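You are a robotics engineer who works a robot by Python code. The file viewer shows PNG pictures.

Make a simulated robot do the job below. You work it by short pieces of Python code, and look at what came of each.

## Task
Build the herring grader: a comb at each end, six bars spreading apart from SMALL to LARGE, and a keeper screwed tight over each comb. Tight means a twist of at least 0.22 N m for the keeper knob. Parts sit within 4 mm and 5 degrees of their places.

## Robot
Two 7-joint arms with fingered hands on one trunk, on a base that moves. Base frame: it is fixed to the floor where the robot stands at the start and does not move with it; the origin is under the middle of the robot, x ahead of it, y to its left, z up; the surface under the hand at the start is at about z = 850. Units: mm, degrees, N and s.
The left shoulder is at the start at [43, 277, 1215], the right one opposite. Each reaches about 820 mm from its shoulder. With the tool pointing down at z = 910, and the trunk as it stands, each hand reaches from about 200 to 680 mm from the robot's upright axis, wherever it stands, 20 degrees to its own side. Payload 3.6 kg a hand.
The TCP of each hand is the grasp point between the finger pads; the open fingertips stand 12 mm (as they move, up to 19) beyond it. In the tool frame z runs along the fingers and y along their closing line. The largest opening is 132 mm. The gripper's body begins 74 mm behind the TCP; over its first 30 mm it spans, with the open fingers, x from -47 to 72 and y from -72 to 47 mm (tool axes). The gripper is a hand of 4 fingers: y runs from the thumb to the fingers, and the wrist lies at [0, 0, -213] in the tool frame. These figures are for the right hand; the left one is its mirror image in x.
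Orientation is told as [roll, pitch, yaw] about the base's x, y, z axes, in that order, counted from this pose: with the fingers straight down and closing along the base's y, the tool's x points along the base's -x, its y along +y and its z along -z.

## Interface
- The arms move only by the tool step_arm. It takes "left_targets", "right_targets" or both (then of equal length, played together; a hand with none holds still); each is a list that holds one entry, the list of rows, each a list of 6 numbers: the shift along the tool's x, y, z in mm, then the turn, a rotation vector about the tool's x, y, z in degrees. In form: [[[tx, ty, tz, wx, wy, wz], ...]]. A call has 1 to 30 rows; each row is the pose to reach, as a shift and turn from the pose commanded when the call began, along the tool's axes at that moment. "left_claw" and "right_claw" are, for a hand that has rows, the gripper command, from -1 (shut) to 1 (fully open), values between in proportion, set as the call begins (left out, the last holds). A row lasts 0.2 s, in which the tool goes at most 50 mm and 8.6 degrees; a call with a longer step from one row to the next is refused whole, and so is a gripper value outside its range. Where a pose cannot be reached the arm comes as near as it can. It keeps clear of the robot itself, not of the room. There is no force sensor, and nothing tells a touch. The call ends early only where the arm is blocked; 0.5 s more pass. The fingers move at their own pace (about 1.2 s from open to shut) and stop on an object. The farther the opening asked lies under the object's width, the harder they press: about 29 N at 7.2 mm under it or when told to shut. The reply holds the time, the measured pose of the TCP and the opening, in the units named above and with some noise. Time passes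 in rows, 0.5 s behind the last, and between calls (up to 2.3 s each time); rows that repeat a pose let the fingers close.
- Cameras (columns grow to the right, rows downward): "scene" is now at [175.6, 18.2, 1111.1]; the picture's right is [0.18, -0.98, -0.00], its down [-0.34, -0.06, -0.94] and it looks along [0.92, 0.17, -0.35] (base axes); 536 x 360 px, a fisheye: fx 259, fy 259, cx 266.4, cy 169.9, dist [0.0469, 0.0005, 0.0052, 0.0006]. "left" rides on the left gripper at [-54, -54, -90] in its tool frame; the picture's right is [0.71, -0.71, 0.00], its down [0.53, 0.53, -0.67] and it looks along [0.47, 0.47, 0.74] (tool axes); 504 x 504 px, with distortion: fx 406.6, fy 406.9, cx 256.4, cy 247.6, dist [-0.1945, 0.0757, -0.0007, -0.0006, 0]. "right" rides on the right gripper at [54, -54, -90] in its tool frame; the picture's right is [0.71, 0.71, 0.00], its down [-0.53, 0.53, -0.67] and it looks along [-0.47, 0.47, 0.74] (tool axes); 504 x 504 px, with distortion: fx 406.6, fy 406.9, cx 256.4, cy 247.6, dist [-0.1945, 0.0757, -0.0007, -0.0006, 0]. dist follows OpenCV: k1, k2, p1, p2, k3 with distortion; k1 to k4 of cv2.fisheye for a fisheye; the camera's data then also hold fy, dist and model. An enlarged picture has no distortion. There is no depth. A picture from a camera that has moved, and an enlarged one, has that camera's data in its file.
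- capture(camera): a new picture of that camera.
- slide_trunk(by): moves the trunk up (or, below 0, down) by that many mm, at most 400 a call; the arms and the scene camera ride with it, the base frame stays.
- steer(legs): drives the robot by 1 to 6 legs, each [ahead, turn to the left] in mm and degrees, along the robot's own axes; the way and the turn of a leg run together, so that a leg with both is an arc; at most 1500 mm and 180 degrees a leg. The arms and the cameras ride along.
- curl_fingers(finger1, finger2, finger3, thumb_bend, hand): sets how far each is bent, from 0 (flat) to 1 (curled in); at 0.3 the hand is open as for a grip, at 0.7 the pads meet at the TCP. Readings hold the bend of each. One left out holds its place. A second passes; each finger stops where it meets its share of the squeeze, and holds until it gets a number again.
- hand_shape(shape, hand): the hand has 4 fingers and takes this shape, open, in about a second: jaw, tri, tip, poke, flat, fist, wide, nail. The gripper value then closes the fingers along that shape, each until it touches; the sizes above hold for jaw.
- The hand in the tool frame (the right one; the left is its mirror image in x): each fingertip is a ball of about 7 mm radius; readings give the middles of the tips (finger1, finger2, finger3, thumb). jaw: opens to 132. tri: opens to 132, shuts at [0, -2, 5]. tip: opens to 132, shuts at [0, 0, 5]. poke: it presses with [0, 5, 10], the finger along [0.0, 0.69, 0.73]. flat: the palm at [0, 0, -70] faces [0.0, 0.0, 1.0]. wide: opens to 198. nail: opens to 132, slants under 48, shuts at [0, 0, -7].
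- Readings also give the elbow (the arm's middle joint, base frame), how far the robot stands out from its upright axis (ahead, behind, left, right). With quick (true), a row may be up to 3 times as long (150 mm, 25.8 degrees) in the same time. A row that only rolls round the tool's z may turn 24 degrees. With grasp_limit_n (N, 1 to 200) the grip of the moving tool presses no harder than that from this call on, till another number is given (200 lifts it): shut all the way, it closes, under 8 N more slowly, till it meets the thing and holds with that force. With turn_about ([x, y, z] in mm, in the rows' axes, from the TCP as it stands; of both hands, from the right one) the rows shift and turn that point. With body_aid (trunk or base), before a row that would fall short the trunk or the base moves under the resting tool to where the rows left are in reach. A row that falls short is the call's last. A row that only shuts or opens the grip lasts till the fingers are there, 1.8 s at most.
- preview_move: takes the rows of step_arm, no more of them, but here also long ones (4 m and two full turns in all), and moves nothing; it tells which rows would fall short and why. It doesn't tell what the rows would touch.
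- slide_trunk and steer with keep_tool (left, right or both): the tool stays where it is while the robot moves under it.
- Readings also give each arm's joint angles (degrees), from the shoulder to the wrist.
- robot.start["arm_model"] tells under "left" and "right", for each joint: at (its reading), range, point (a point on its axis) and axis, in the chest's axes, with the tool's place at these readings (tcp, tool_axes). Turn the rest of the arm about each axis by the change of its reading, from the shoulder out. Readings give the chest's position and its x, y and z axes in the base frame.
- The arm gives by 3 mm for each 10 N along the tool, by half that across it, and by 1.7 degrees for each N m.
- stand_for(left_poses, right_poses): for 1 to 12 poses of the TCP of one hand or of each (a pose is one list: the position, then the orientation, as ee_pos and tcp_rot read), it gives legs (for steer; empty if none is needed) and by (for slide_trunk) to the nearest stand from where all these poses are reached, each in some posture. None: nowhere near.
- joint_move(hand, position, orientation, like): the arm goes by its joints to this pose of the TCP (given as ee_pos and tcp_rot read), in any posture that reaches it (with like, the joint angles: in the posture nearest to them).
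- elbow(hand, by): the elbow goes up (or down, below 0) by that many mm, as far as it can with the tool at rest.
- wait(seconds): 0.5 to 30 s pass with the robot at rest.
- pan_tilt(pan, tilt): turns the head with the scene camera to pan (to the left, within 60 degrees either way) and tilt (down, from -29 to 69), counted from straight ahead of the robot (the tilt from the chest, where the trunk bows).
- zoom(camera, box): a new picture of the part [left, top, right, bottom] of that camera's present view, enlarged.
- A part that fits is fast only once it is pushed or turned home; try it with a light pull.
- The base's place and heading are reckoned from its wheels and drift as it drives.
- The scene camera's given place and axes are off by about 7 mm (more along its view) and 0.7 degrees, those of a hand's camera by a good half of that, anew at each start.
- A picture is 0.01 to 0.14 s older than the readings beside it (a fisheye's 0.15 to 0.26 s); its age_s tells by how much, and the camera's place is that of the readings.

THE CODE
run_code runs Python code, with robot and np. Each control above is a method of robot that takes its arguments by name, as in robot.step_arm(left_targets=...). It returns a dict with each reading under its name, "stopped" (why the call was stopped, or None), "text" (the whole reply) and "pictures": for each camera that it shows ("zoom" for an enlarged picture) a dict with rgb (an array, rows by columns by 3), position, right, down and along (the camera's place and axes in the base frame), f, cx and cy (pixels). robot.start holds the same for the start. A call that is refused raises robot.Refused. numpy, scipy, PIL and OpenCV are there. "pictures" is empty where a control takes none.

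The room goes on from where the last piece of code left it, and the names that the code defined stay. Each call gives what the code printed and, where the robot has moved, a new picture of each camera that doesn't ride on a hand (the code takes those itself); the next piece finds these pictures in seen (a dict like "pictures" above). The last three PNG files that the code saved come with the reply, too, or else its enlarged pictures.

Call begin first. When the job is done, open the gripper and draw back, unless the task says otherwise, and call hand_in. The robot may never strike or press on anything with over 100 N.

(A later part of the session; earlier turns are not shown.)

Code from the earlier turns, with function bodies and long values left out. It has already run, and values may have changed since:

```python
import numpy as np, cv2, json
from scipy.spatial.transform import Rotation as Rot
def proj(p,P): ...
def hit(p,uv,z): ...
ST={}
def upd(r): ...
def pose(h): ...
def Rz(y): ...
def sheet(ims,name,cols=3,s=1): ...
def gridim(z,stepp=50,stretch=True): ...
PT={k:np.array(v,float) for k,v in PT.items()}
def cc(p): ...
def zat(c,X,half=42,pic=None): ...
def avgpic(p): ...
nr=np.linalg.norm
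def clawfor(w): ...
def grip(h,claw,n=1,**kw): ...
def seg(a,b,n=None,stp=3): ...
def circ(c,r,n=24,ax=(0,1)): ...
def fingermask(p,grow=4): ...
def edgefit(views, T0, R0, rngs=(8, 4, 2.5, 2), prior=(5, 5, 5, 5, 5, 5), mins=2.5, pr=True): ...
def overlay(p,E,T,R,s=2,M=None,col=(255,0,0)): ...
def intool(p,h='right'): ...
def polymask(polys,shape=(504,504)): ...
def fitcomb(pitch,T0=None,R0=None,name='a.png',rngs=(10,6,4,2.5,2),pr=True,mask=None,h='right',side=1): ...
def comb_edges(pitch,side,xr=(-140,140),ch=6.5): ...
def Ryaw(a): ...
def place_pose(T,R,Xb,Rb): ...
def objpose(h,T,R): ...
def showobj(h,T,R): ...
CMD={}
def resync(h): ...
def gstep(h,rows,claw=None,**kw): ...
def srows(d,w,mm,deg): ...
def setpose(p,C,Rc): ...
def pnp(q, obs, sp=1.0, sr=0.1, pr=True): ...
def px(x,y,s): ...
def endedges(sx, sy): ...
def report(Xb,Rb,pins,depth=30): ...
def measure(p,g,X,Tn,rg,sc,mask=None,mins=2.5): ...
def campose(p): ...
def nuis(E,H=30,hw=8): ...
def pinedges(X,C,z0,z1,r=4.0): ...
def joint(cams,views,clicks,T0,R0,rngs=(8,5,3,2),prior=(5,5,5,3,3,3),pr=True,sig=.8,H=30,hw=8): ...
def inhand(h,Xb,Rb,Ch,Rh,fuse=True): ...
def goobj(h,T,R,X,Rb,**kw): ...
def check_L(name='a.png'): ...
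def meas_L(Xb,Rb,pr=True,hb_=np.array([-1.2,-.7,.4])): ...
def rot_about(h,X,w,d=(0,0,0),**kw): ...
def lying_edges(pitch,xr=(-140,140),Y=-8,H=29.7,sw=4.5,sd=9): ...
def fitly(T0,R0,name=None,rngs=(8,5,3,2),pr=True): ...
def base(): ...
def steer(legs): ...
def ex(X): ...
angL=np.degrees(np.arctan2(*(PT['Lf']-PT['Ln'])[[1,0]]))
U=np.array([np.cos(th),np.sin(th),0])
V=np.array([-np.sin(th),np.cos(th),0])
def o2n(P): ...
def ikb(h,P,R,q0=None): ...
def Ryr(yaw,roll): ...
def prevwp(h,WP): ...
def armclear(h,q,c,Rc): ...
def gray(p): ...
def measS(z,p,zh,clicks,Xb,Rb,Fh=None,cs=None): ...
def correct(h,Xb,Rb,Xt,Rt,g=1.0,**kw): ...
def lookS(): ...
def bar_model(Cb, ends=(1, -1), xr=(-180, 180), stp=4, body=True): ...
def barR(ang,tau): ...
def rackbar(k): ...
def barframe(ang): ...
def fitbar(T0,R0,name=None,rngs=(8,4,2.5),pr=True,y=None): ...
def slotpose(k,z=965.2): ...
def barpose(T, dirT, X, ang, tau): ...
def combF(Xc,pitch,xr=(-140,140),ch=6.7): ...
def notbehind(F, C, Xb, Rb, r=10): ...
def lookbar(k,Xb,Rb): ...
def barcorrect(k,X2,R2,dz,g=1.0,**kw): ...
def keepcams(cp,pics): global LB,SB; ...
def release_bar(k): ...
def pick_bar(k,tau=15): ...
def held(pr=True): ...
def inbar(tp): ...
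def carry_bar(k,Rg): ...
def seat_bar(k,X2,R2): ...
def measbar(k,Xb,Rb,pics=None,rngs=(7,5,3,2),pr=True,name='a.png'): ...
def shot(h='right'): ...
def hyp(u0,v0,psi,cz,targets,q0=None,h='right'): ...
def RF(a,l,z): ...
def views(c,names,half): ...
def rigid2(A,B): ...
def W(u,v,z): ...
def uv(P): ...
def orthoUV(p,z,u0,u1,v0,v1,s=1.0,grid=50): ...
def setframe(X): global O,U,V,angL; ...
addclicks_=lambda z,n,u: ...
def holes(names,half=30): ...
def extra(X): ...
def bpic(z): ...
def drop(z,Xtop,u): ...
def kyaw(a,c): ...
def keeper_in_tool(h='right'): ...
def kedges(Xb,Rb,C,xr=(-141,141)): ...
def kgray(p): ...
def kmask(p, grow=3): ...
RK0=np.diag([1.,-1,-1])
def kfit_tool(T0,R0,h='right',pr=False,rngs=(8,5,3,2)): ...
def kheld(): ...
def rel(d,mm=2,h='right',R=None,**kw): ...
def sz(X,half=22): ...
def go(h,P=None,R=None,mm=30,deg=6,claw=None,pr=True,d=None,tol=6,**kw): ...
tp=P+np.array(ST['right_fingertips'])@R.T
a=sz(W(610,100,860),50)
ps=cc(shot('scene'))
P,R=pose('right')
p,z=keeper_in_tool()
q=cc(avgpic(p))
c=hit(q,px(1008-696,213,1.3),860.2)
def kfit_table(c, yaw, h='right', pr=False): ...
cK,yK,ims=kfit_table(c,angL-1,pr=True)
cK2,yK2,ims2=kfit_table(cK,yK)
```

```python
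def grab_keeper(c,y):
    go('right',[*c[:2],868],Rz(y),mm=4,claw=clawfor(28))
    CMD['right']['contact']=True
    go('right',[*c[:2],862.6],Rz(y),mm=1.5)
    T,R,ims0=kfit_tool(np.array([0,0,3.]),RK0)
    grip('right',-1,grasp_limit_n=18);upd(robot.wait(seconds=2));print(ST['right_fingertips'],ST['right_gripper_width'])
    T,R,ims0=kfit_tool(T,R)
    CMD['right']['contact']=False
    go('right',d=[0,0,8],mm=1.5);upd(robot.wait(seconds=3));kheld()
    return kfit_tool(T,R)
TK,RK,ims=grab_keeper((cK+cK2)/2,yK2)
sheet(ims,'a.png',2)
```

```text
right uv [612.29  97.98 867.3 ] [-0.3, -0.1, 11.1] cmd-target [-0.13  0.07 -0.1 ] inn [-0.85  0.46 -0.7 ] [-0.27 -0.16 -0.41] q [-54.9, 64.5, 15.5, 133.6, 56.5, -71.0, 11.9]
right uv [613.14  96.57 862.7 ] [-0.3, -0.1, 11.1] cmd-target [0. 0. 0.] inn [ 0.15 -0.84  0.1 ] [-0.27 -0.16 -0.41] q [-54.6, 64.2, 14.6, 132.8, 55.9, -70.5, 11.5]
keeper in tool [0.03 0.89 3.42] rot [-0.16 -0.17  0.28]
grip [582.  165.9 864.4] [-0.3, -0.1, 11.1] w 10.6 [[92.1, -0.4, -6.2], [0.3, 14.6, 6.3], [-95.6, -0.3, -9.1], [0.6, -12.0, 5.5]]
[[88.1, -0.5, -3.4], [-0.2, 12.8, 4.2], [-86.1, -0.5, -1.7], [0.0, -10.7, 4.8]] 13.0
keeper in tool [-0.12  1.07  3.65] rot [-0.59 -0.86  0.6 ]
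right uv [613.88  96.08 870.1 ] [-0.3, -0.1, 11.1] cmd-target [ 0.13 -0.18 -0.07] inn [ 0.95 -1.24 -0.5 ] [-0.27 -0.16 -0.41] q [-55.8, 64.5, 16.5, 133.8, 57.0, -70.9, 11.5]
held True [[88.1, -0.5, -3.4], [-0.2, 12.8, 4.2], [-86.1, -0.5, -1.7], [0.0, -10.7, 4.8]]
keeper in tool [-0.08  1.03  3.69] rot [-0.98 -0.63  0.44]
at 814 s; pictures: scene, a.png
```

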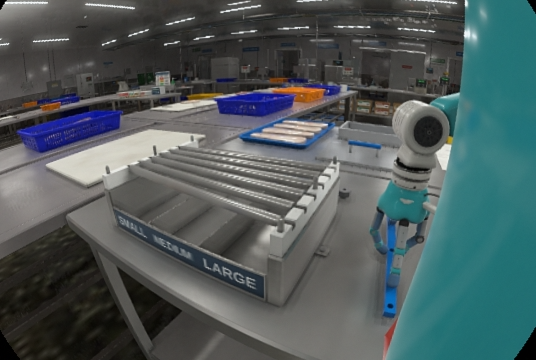

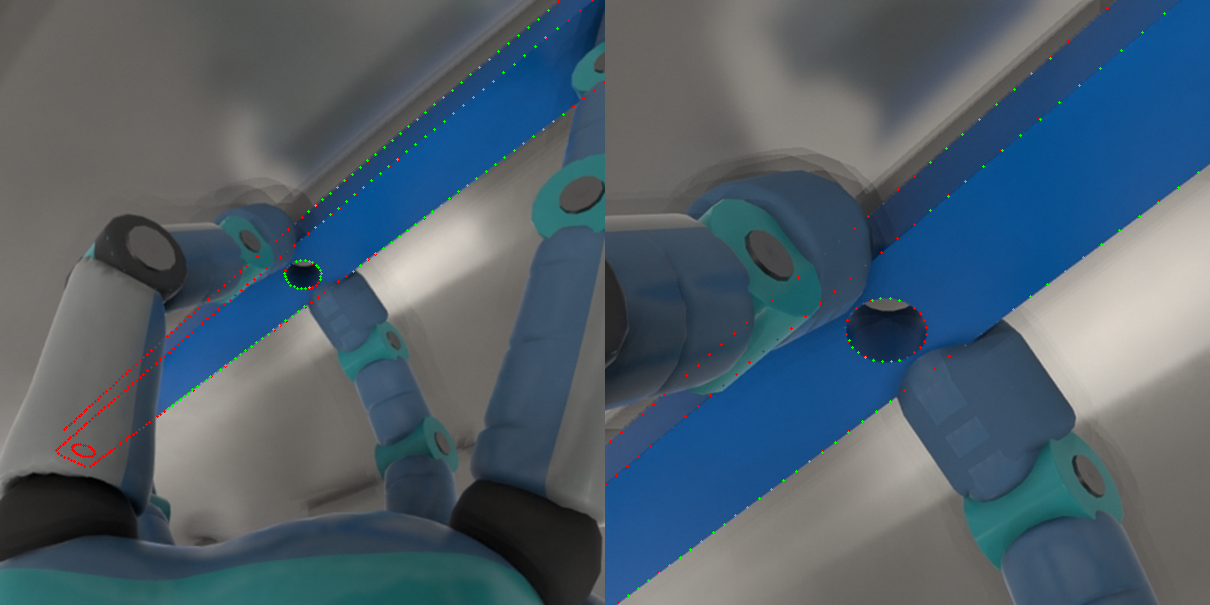

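```python
go('right',W(670,125,885),Rz(angL),mm=8,deg=2,pr=False)
go('right',W(670,140,1035),mm=10);TK,RK,ims=kfit_tool(TK,RK)
assert pose('right')[0][2]>1030 and kheld() and TK[2]<4.8
RbK=Ryaw(angL+180)
goobj('right',TK,RK,PT['Ls']+[0,0,38],RbK,mm=10,deg=2)
goobj('right',TK,RK,PT['Ls']+[0,0,28],RbK,mm=4,deg=2);TK,RK,ims=kfit_tool(TK,RK);kheld()
def klook(pins,hz=28):
    ps=shot('scene');ph=shot();n,s,f=pins
    ZZ=[zat('scene',PT[n]+[0,0,8],22,cc(ps)),zat('scene',PT[s]+[0,0,8],22,cc(ps)),zat('right',PT[s]+[0,0,8],70,cc(ph)),ph]
    return ZZ
ZZ=klook(['Ln','Ls','Lf'])
sheet([gridim(z) for z in ZZ],'a.png',2,1.5)
print([proj(cc(z),PT[n]) for z,n in zip(ZZ,['Ln','Ls','Ls','Lf'])])
```

```text
right uv [ 669.98  138.12 1035.5 ] [-0.1, -0.5, 6.8] cmd-target [ 0.04 -0.39  0.1 ] inn [ 0.2  -1.87  0.5 ] [-0.02 -0.44  0.08] q [-50.3, 65.5, 52.9, 131.3, 84.4, -100.0, 7.1]
keeper in tool [-0.08  1.03  3.85] rot [-1.11 -1.05  0.63]
held True [[88.1, -0.5, -3.4], [-0.2, 12.8, 4.2], [-86.1, -0.5, -1.7], [0.0, -10.7, 4.8]]
right uv [ 582.2   236.75 1033.4 ] [-1.0, -0.9, 6.2] cmd-target [ 0.06 -0.01 -0.21] inn [ 0.28 -0.02 -0.9 ] [0.09 0.17 0.11] q [-27.8, 92.9, 23.5, 133.0, 90.7, -85.7, 35.0]
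right uv [ 582.54  237.11 1024.7 ] [-0.9, -0.9, 6.2] cmd-target [0.11 0.07 0.08] inn [0.58 0.38 0.4 ] [0.19 0.18 0.11] q [-27.5, 93.2, 21.2, 132.7, 89.6, -84.0, 34.9]
keeper in tool [0.05 1.   3.71] rot [-1.   -0.49  0.32]
held True [[88.1, -0.5, -3.4], [-0.2, 12.8, 4.2], [-86.1, -0.5, -1.7], [0.0, -10.7, 4.8]]
[array([264.71, 310.81]), array([261.55, 304.52]), array([253.63, 213.17]), array([ 89.13, 316.39])]
at 826 s; pictures: scene, a.png
```

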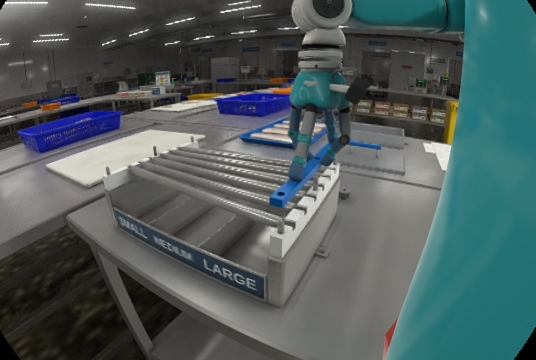

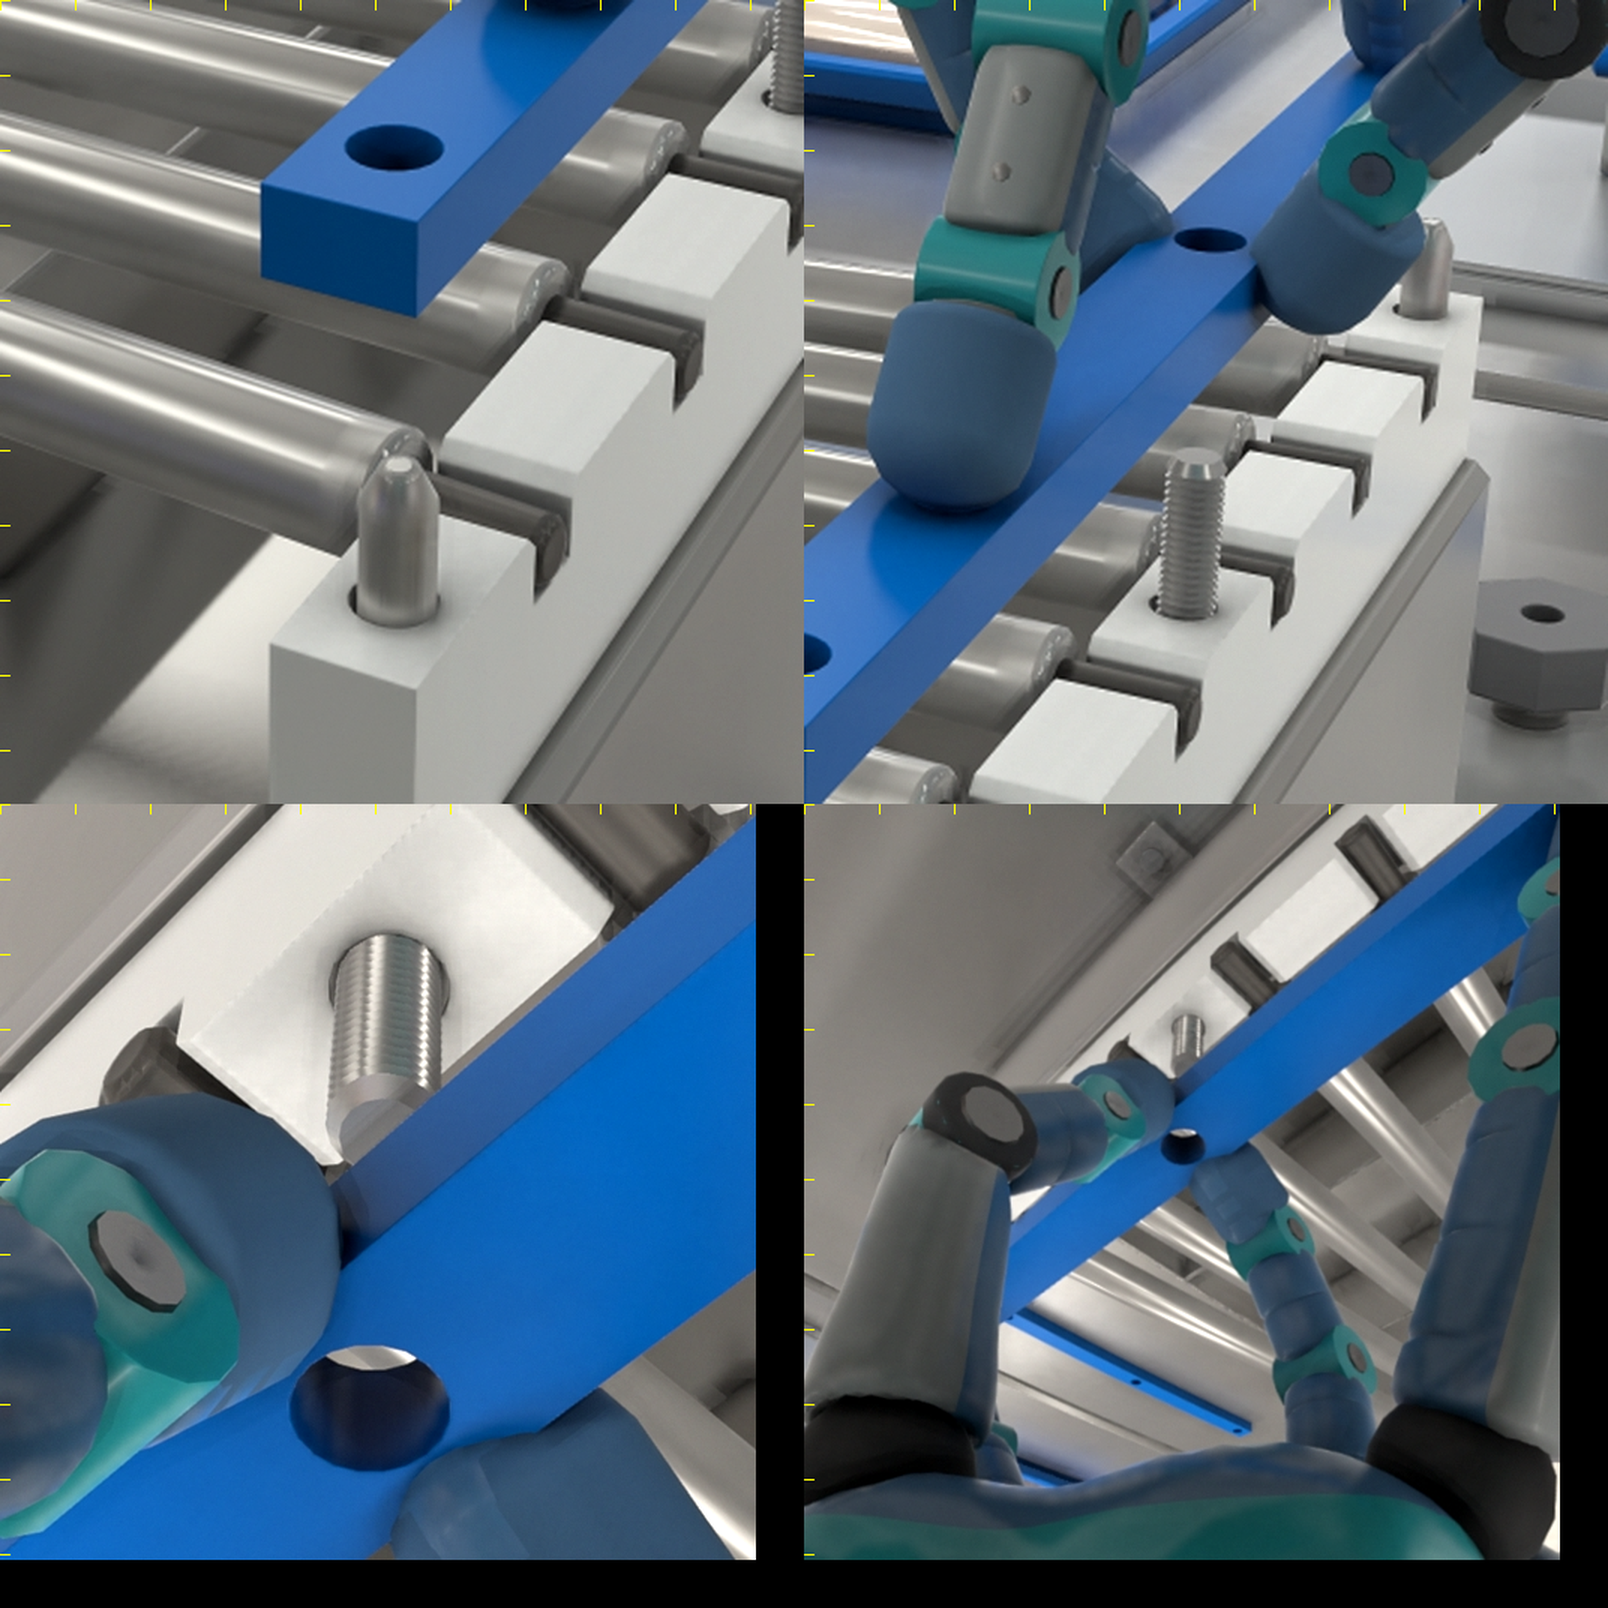

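```python
def kjoint(pins,ZZ,Xb,Rb,clicks=(),sc0=None,pr=True,rngs=(8,5,3,2)):
    n,s,f=pins
    cs=campose(ZZ[0]) if sc0 is None else sc0
    ps=shot('scene');cs=campose(ps);ch=campose(ZZ[3])
    def zc(z):   # the enlarged picture's axes relative to the camera's
        return z
    vs=[]
    for z,cam,sc in ((ZZ[0],'s',3),(ZZ[1],'s',3),(ZZ[2],'h',3.6),(ZZ[3],'h',1)):
        C=cs[0] if cam=='s' else ch[0]
        v=dict(p=z,cam=cam,sc=sc,E=kedges(Xb,Rb,C),gray=kgray(z),mask=kmask(z,6 if sc>1 else 3),s=1.15);vs.append(v)
    for z,cam,sc,nm in ((ZZ[0],'s',3,n),(ZZ[1],'s',3,s),(ZZ[2],'h',3.6,s)):
        C=cs[0] if cam=='s' else ch[0]
        m=cv2.dilate((kgray(z)>25).astype(np.uint8),np.ones((13,13),np.uint8))>0
        vs.append(dict(p=z,cam=cam,sc=sc,F=pinedges(PT[nm],C,972,PT[nm][2]-(5.5 if nm==n else 2),4.0 if nm==n else 3.85),mask=m,s=1.15,fs=1.2))
    X,R,cp,ims=joint({'s':(*cs,1.0,.1),'h':(*ch,.7,.08)},vs,list(clicks),Xb,Rb,rngs=rngs,prior=(3,3,3,1.5,1,1),pr=pr,H=10)
    a=R[:,0]*np.sign(R[:,0]@U);out={}
    for nm,x in zip(pins,(-128,0,128)):
        d=X+a*x-10*R[:,2]-PT[nm];out[nm]=np.array([d@U,d@V,d[2]]);print(nm,'hole bottom - tip (u,v,z)',out[nm])
    print('roll',np.degrees(R[:,2]@V))
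    return X,R,cp,ims,out
Xb,Rb=objpose('right',TK,RK)
cl=[('s',ZZ[0],PT['Ln'],px(399,465,1.5)),('s',ZZ[1],PT['Ls'],px(1199-804,457,1.5))]
print([np.array(z['along']) for z in ZZ])
X2,R2,cp,ims,out=kjoint(['Ln','Ls','Lf'],ZZ,Xb,Rb,cl)
sheet(ims[:3]+ims[4:],'a.png',3)
```

```text
[array([ 0.76,  0.53, -0.38]), array([ 0.76,  0.53, -0.38]), array([ 0.43,  0.51, -0.74]), array([ 0.43,  0.51, -0.74])]
['sE n18 0.07', 'sE n11 0.19', 'hE n45 0.31', 'hE n135 0.20', 'sF n8 0.14', 'sF n17 0.48', 'hF n17 0.31'] clk [-0.11  0.05 -1.47 -0.3 ]
 obj dx [-0.84 -1.31 -0.04  0.12 -0.02  0.08] sd [0.66 0.61 0.81 0.4  0.22 0.14]
 cam s [-0.42 -0.09  0.    0.   -0.01  0.01]
 cam h [ 0.11  0.7   0.42  0.02  0.01 -0.03]
 nuis [-0.02 -0.11 -0.09 -0.09 -0.   -0.01 -0.13 -0.06  0.   -0.    0.   -0.03  0.05  0.   -0.    0.04  0.16 -0.03 -0.    0.    0.   -0.    0.    0.   -0.02  0.
  0.   -0.    0.   -0.04  0.    0.    0.    0.   -0.43]
Ln hole bottom - tip (u,v,z) [ 1.39  1.84 23.63]
Ls hole bottom - tip (u,v,z) [ 1.38  1.6  18.52]
Lf hole bottom - tip (u,v,z) [ 1.38  1.36 25.37]
roll 0.026242987179689738
at 826 s; pictures: a.png
```

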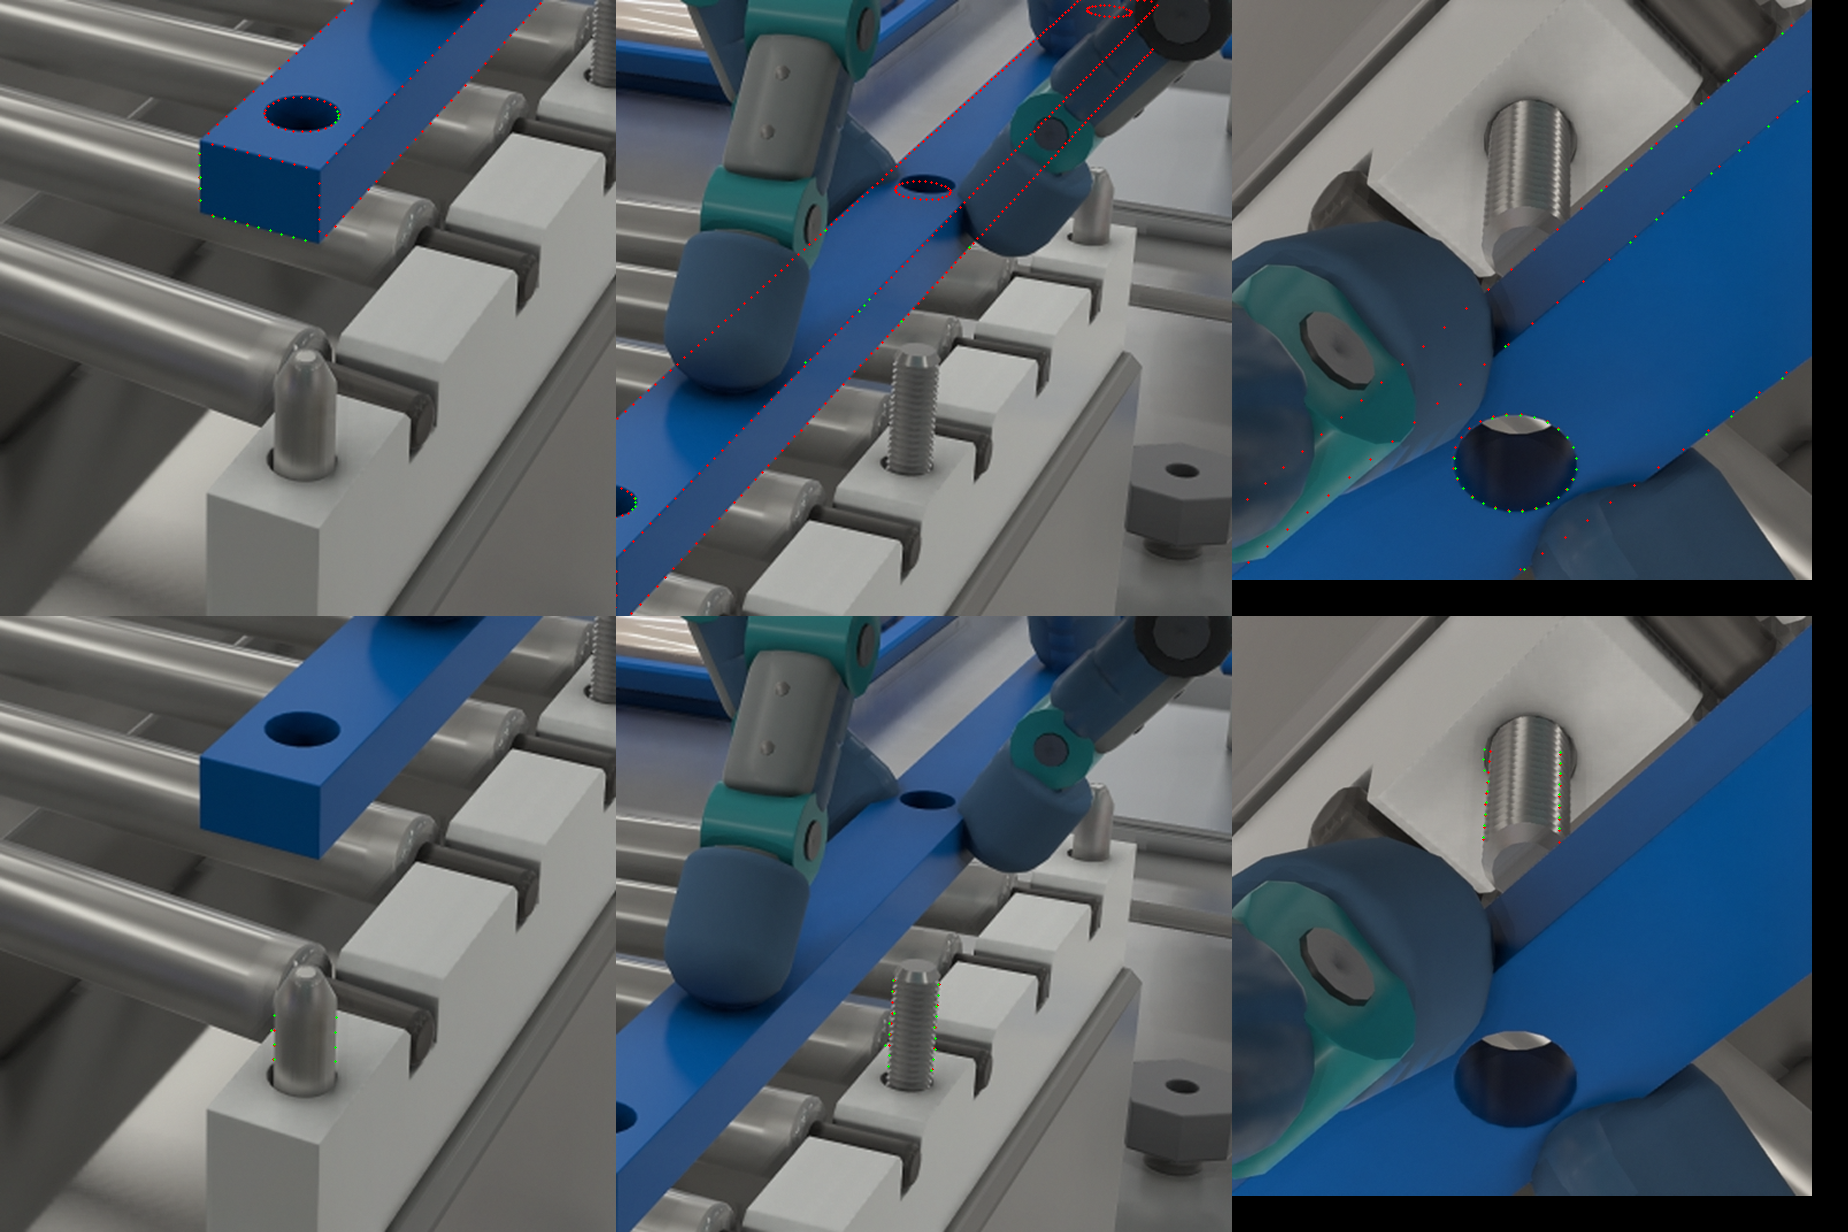

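```python
def kjoint(pins,ZZ,Xb,Rb,clicks=(),pr=True,rngs=(8,5,3,2),cams=None,xs=((-141,-60),(-50,8))):
    n,s,f=pins
    if Rb[:,0]@U<0: Rb=Rb@np.diag([-1.,-1,1])
    cams=cams or {'s':(*campose(shot('scene')),1.0,.1),'h':(*campose(ZZ[3]),.7,.08)};vs=[]
    for z,cam,sc,xr in ((ZZ[0],'s',3,xs[0]),(ZZ[1],'s',3,xs[1]),(ZZ[2],'h',3.6,(-141,8)),(ZZ[3],'h',1,(-141,100))):
        E=kedges(Xb,Rb,cams[cam][0],xr);im=np.asarray(z['rgb']).astype(float)
        vs.append(dict(p=z,cam=cam,sc=sc,E=E,gray=im[...,2]-.6*im[...,0] if cam=='s' else kgray(z),mask=None if cam=='s' else kmask(z,6 if sc>1 else 3),s=1.15))
    X,R,cp,ims=joint(cams,vs,list(clicks),Xb,Rb,rngs=rngs,prior=(3,3,3,1.5,1,1),pr=pr,H=10)
    out={}
    for nm,x in zip(pins,(-128,0,128)):
        d=X+R[:,0]*x-10*R[:,2]-PT[nm];out[nm]=np.array([d@U,d@V,d[2]]);print(nm,'hole bottom - tip (u,v,z)',out[nm])
    print('roll',np.degrees(R[:,2]@V))
    return X,R,cp,ims,out
cl=[('s',ZZ[0],PT['Ln'],px(399,465,1.5)),('s',ZZ[1],PT['Ls'],px(1199-804,457,1.5)),('h',ZZ[2],PT['Ls'],px(383,329,1.5))]
X2,R2,cp,ims,out=kjoint(['Ln','Ls','Lf'],ZZ,Xb,Rb,cl)
sheet(ims[:3],'a.png',3)
```

```text
['sE n119 0.18', 'sE n82 0.18', 'hE n46 0.28', 'hE n131 0.31'] clk [-1.25 -0.23 -2.68 -2.12 -1.89 -1.73]
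 obj dx [-0.22 -0.12  1.32 -0.15 -0.29 -0.2 ] sd [0.18 0.14 0.21 0.26 0.07 0.06]
 cam s [ 0.17 -0.06 -0.55  0.15  0.04 -0.06]
 cam h [-0.56 -0.25  1.36 -0.09  0.02 -0.13]
 nuis [-0.04 -0.19 -0.08  0.03 -0.   -0.08 -0.22 -0.13  0.   -0.   -0.03 -0.03  0.01 -0.    0.    0.01  0.21 -0.07  0.    0.  ]
Ln hole bottom - tip (u,v,z) [ 0.38  1.04 24.3 ]
Ls hole bottom - tip (u,v,z) [ 0.36  0.16 19.87]
Lf hole bottom - tip (u,v,z) [ 0.35 -0.72 27.4 ]
roll 0.06186296063591637
at 826 s; pictures: a.png
```

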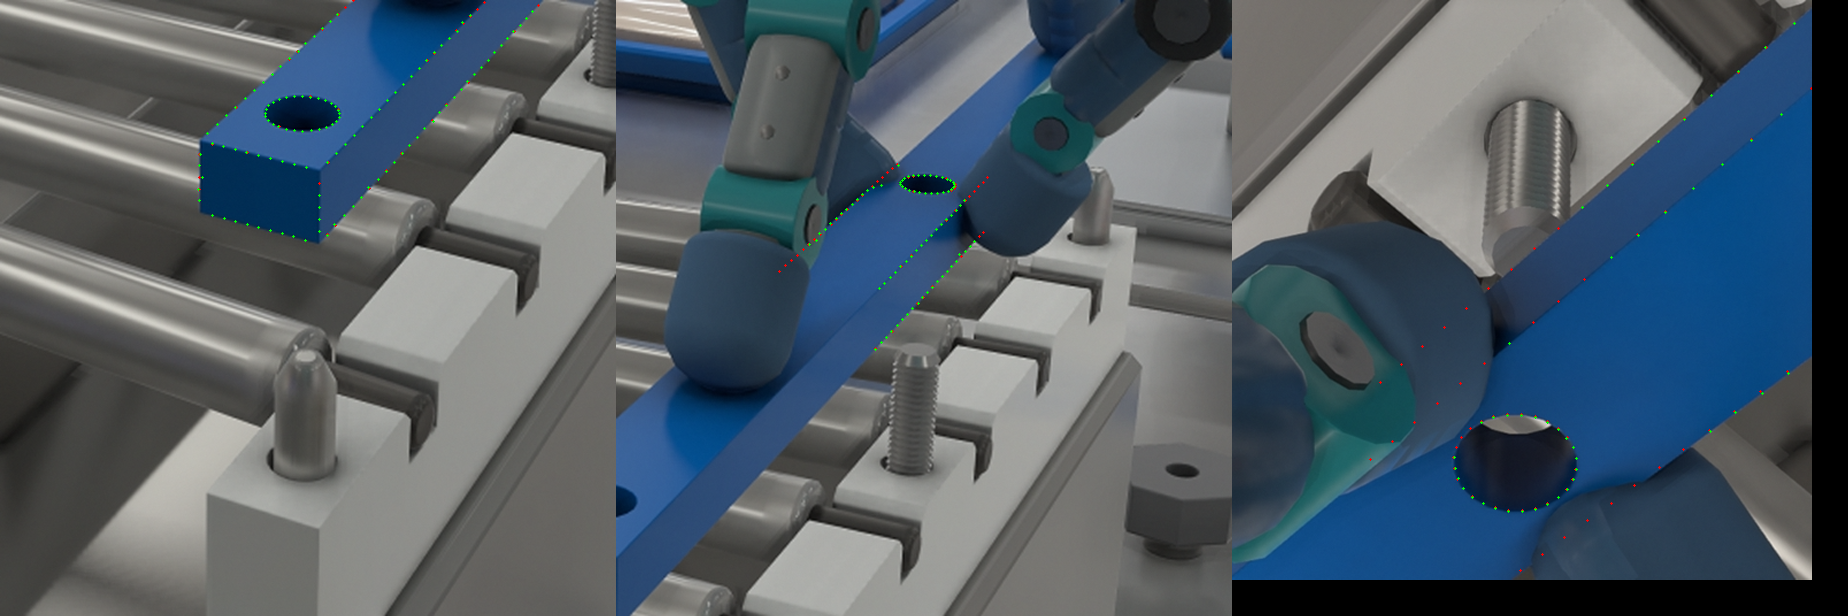

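```python
correct('right',X2,R2,PT['Ls']+[0,0,13.5],Ryaw(angL),g=.8,mm=3,deg=1)
Xb,Rb=objpose('right',TK,RK)
ZZ=klook(['Ln','Ls','Lf'])
sheet([gridim(z) for z in ZZ[:3]],'b.png',3,1.2)
cams={'s':(*cp['s'],.5,.05),'h':(*campose(ZZ[3]),.7,.08)}
X3,R3,cp3,ims,out=kjoint(['Ln','Ls','Lf'],ZZ,Xb,Rb,[],cams=cams)
print([(proj(setpose(z,*cp3[c]),PT[n])+.5)*1.2 for z,n,c in zip(ZZ,['Ln','Ls','Ls'],'ssh')])
sheet(ims[:3],'a.png',3)
```

```text
right uv [ 582.14  237.96 1007.9 ] [-1.2, -0.5, 6.2] cmd-target [ 0.02  0.21 -0.02] inn [ 0.12  1.26 -0.1 ] [-0.16 -0.04 -0.23] q [-25.6, 94.7, 14.3, 132.2, 87.6, -79.5, 35.2]
['sE n132 0.19', 'sE n81 0.03', 'hE n34 0.54', 'hE n133 0.28'] clk []
 obj dx [ 0.35 -0.29 -2.57  0.02 -0.35 -0.18] sd [0.82 0.56 0.68 0.28 0.11 0.08]
 cam s [ 0.15  0.25  0.59  0.02 -0.04  0.03]
 cam h [-0.31 -0.48 -1.02 -0.02  0.02 -0.04]
 nuis [-0.04 -0.37 -0.07  0.04 -0.   -0.05 -0.03 -0.12 -0.    0.    0.14  0.05  0.1   0.   -0.    0.18  0.25  0.04  0.    0.  ]
Ln hole bottom - tip (u,v,z) [0.46 1.62 4.35]
Ls hole bottom - tip (u,v,z) [ 0.45  0.8  -0.83]
Lf hole bottom - tip (u,v,z) [ 0.45 -0.03  5.95]
roll 0.1801486606048883
[array([321.04, 353.02]), array([317.74, 348.2 ]), array([301.83, 250.96])]
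at 828 s; pictures: scene, b.png, a.png
```

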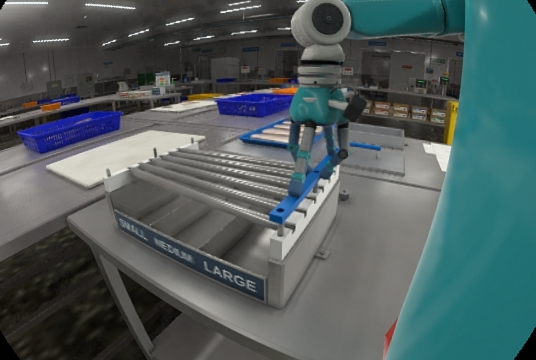

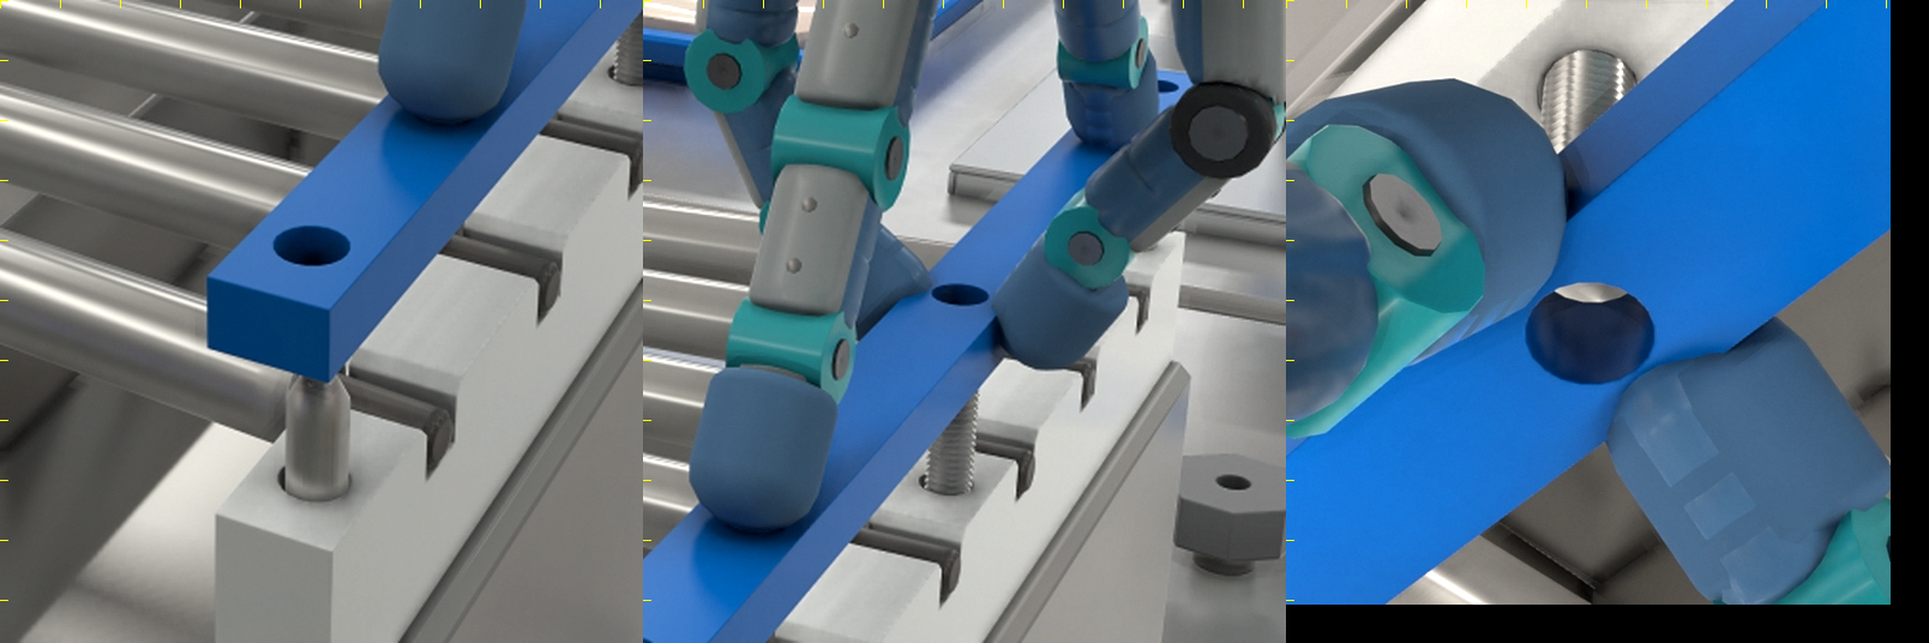

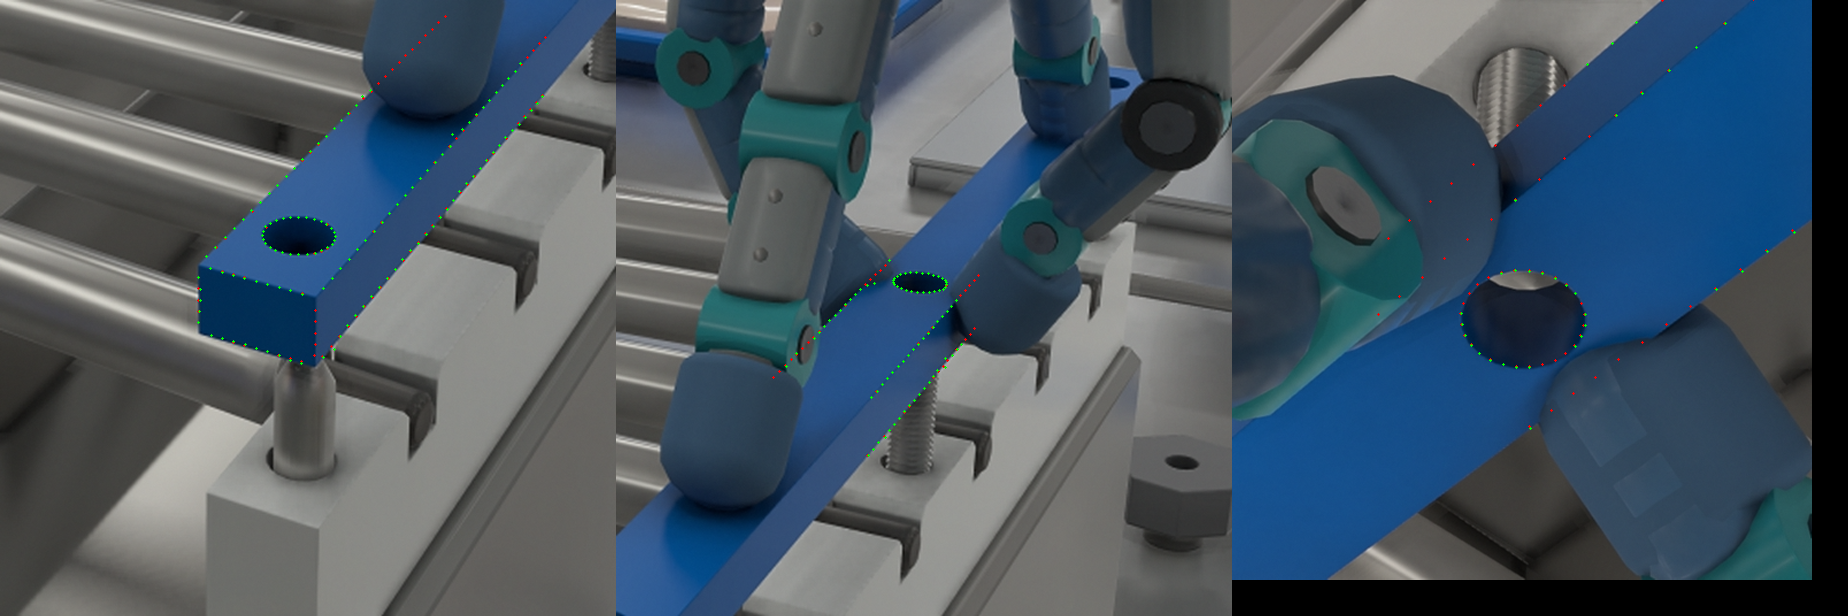

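```python
print(ST['chest position'],cp['s'][0],campose(shot('scene'))[0])
zprev=cl[0][1];zprev2=cl[1][1];zprevh=cl[2][1]
q=setpose(zprev,*cp['s']);cA=hit(q,px(270,645,1.5),970.2);cB=hit(q,px(416,688,1.5),970.2);print(uv(cA),uv(cB))
q=setpose(zprev2,*cp['s']);cC=hit(q,px(1482-804,298,1.5),970.2);print(uv(cC))
q=setpose(zprevh,*cp['h']);cD=hit(q,px(389,934-804,1.5),970.2);print(uv(cD))
cl2=[('s',ZZ[0],cA,px(216,515,1.2)),('s',ZZ[0],cB,px(333,550,1.2)),('s',ZZ[1],cC,px(1185-643,233,1.2)),('h',ZZ[2],cD,px(1589-1286,50,1.2))]
X3,R3,cp3,ims,out=kjoint(['Ln','Ls','Lf'],ZZ,Xb,Rb,cl2)
```

```text
[105.8, 13.3, 1253.0] [ 191.69  156.39 1149.03] [ 191.51  156.45 1153.38]
[442.36 245.78 970.2 ] [442.81 230.31 970.2 ]
[720.86 230.18 970.2 ]
[579.51 235.37 970.2 ]
['sE n132 0.20', 'sE n82 0.01', 'hE n34 0.51', 'hE n131 0.31'] clk [ 0.92 -0.04 -0.29  0.2   1.22  0.84  0.84  0.68]
 obj dx [-0.86 -0.8   0.86  0.02 -0.23 -0.09] sd [0.19 0.14 0.22 0.29 0.05 0.04]
 cam s [-0.11  0.22  0.19 -0.06  0.03 -0.  ]
 cam h [ 0.    0.41 -0.41  0.05  0.02 -0.02]
 nuis [-0.08 -0.36 -0.08  0.07 -0.   -0.08  0.04 -0.13 -0.   -0.   -0.08 -0.17 -0.02 -0.   -0.   -0.03 -0.07 -0.08  0.    0.  ]
Ln hole bottom - tip (u,v,z) [-0.77  0.93  8.05]
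Ls hole bottom - tip (u,v,z) [-0.77  0.3   2.61]
Lf hole bottom - tip (u,v,z) [-0.77 -0.33  9.13]
roll 0.18039606708132358
at 828 s; pictures: none, as the robot has not moved
```

```python
CMD['right']['contact']=True
go('right',d=.6*U-.2*V+[0,0,-1],mm=1,pr=False)
go('right',d=[0,0,-8],mm=1)
TK2,RK2,ims=kfit_tool(TK,RK);kheld()
ZZ=klook(['Ln','Ls','Lf'])
sheet([z for z in ZZ[:3]],'b.png',3,1.2)
```

```text
right uv [584.46 236.28 999.5 ] [-1.2, -0.5, 6.2] cmd-target [0. 0. 0.] inn [ 1.98 -0.22  0.51] [-0.14 -0.03 -0.2 ] q [-25.4, 94.5, 12.2, 131.9, 86.2, -78.2, 35.0]
keeper in tool [0.03 1.13 3.9 ] rot [-0.89 -0.48  0.17]
held True [[88.1, -0.5, -3.4], [-0.2, 12.8, 4.2], [-86.2, 0.0, -1.0], [0.0, -10.7, 4.8]]
at 831 s; pictures: scene, b.png
```

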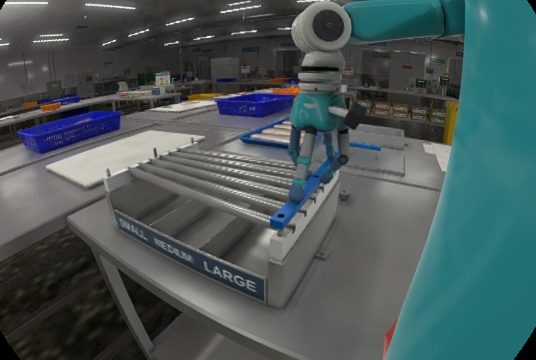

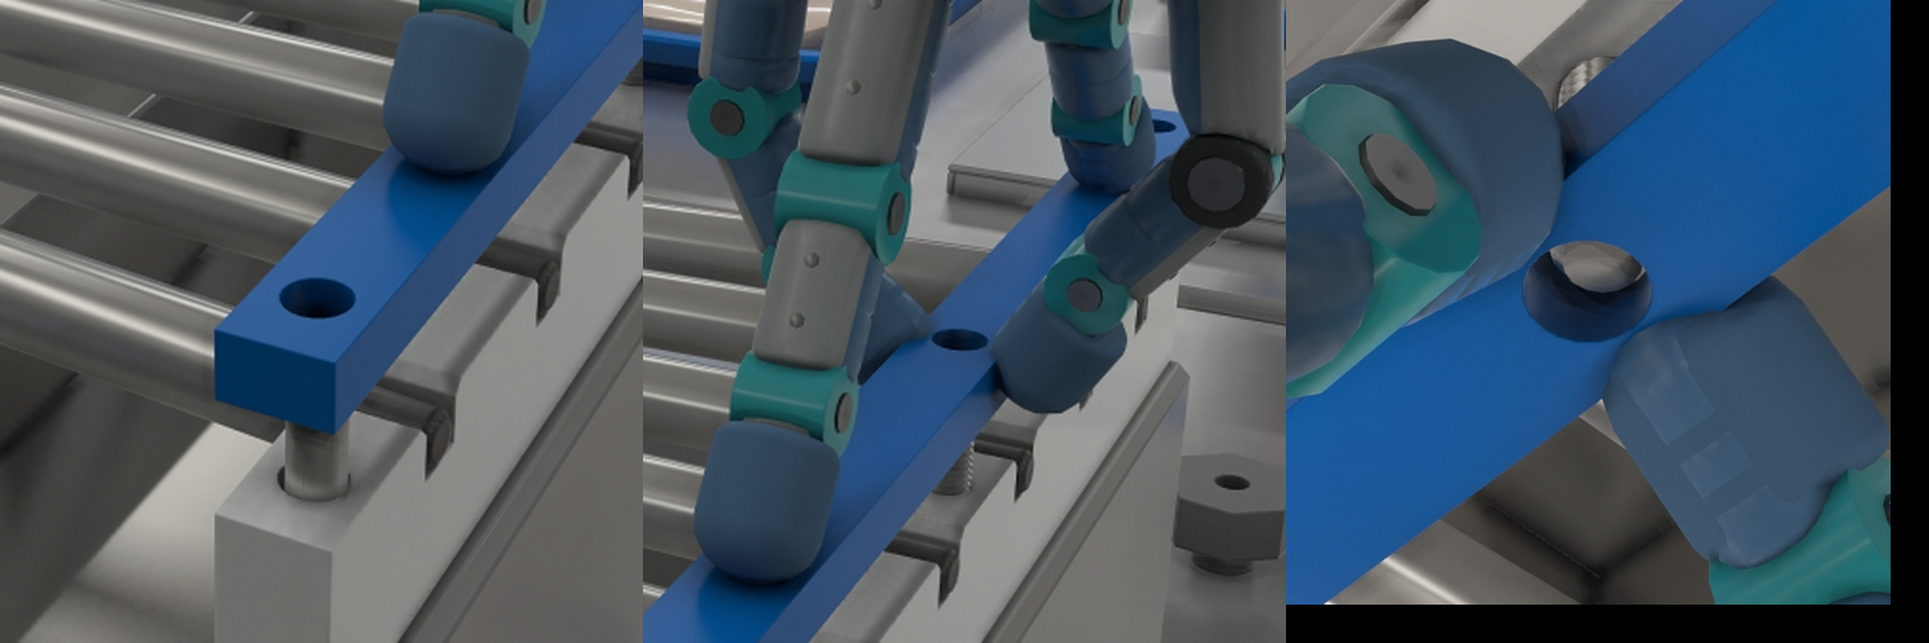

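```python
go('right',d=[0,0,-7],mm=1.2)
TK2,RK2,ims=kfit_tool(TK,RK);kheld()
if abs(TK2[2]-TK[2])<1.5 and CMD['right']['inn'][2]<3:
    go('right',d=[0,0,983.8-CMD['right']['P'][2]],mm=1.2)
    TK2,RK2,ims=kfit_tool(TK,RK);kheld()
ZZ=klook(['Ln','Ls','Lf'])
sheet([z for z in ZZ[:3]],'b.png',3,1.2)
```

```text
right uv [582.48 236.61 992.9 ] [-1.2, -0.5, 6.3] cmd-target [0. 0. 0.] inn [-0.02 -0.12  0.91] [-0.14 -0.03 -0.1 ] q [-23.6, 94.9, 9.0, 132.0, 85.3, -76.9, 35.5]
keeper in tool [0.09 0.94 3.54] rot [-0.58 -0.56  0.4 ]
held True [[88.1, -0.5, -3.4], [-0.2, 12.8, 4.2], [-86.2, 0.0, -1.0], [0.0, -10.7, 4.8]]
right uv [582.16 236.45 984.4 ] [-1.2, -0.5, 6.3] cmd-target [0. 0. 0.] inn [-0.32 -0.32  0.6 ] [-0.14 -0.03 -0.1 ] q [-22.0, 94.7, 5.8, 131.6, 84.1, -75.8, 35.7]
keeper in tool [0.   1.16 4.  ] rot [-0.85 -0.41  0.38]
held True [[88.1, -0.5, -3.4], [-0.2, 12.8, 4.2], [-86.2, 0.0, -1.0], [0.0, -10.7, 4.8]]
at 835 s; pictures: scene, b.png
```

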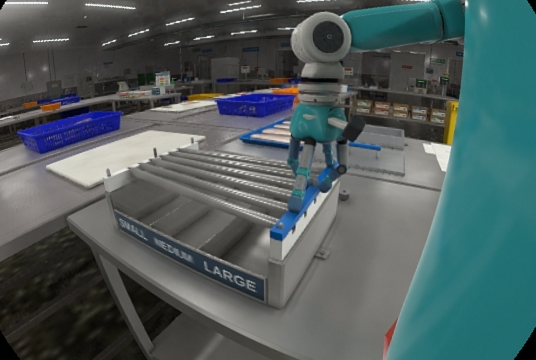

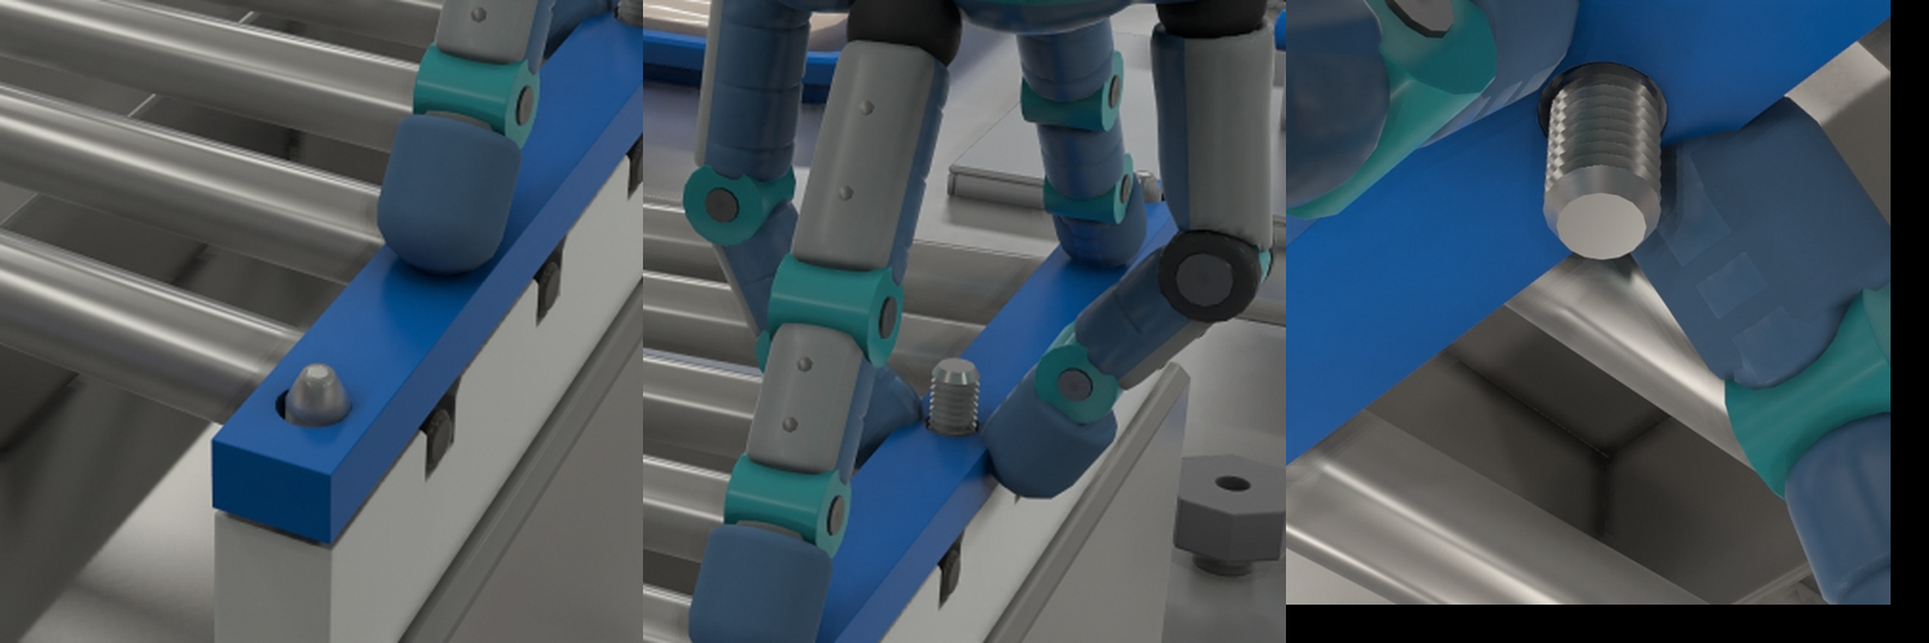

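```python
go('right',d=[0,0,-1.8],mm=1)
grip('right',clawfor(32),n=3)
CMD['right']['contact']=False
go('right',d=[0,0,20],mm=4,pr=False)
go('right',d=[0,0,35],mm=12)
ZZ=klook(['Ln','Ls','Lf'])
sheet([z for z in ZZ[:3]],'b.png',3,1.2)
```

```text
right uv [581.73 237.91 982.7 ] [-1.2, -0.5, 6.3] cmd-target [0. 0. 0.] inn [-0.92  1.08  0.7 ] [-0.14 -0.03 -0.1 ] q [-21.1, 94.7, 4.7, 131.6, 83.9, -75.7, 35.9]
grip [534.3 300.7 983.5] [-1.2, -0.5, 6.2] w 33.5 [[91.9, 0.0, -4.7], [0.5, 23.1, 4.6], [-94.9, 0.6, -7.7], [-0.3, -23.6, 5.1]]
right uv [ 582.81  236.77 1035.3 ] [-1.2, -0.4, 6.3] cmd-target [ 0.06 -0.02 -0.27] inn [ 0.34 -0.1  -1.63] [-0.13  0.06 -0.06] q [-28.0, 92.7, 23.4, 132.5, 91.0, -85.5, 34.2]
at 841 s; pictures: scene, b.png
```

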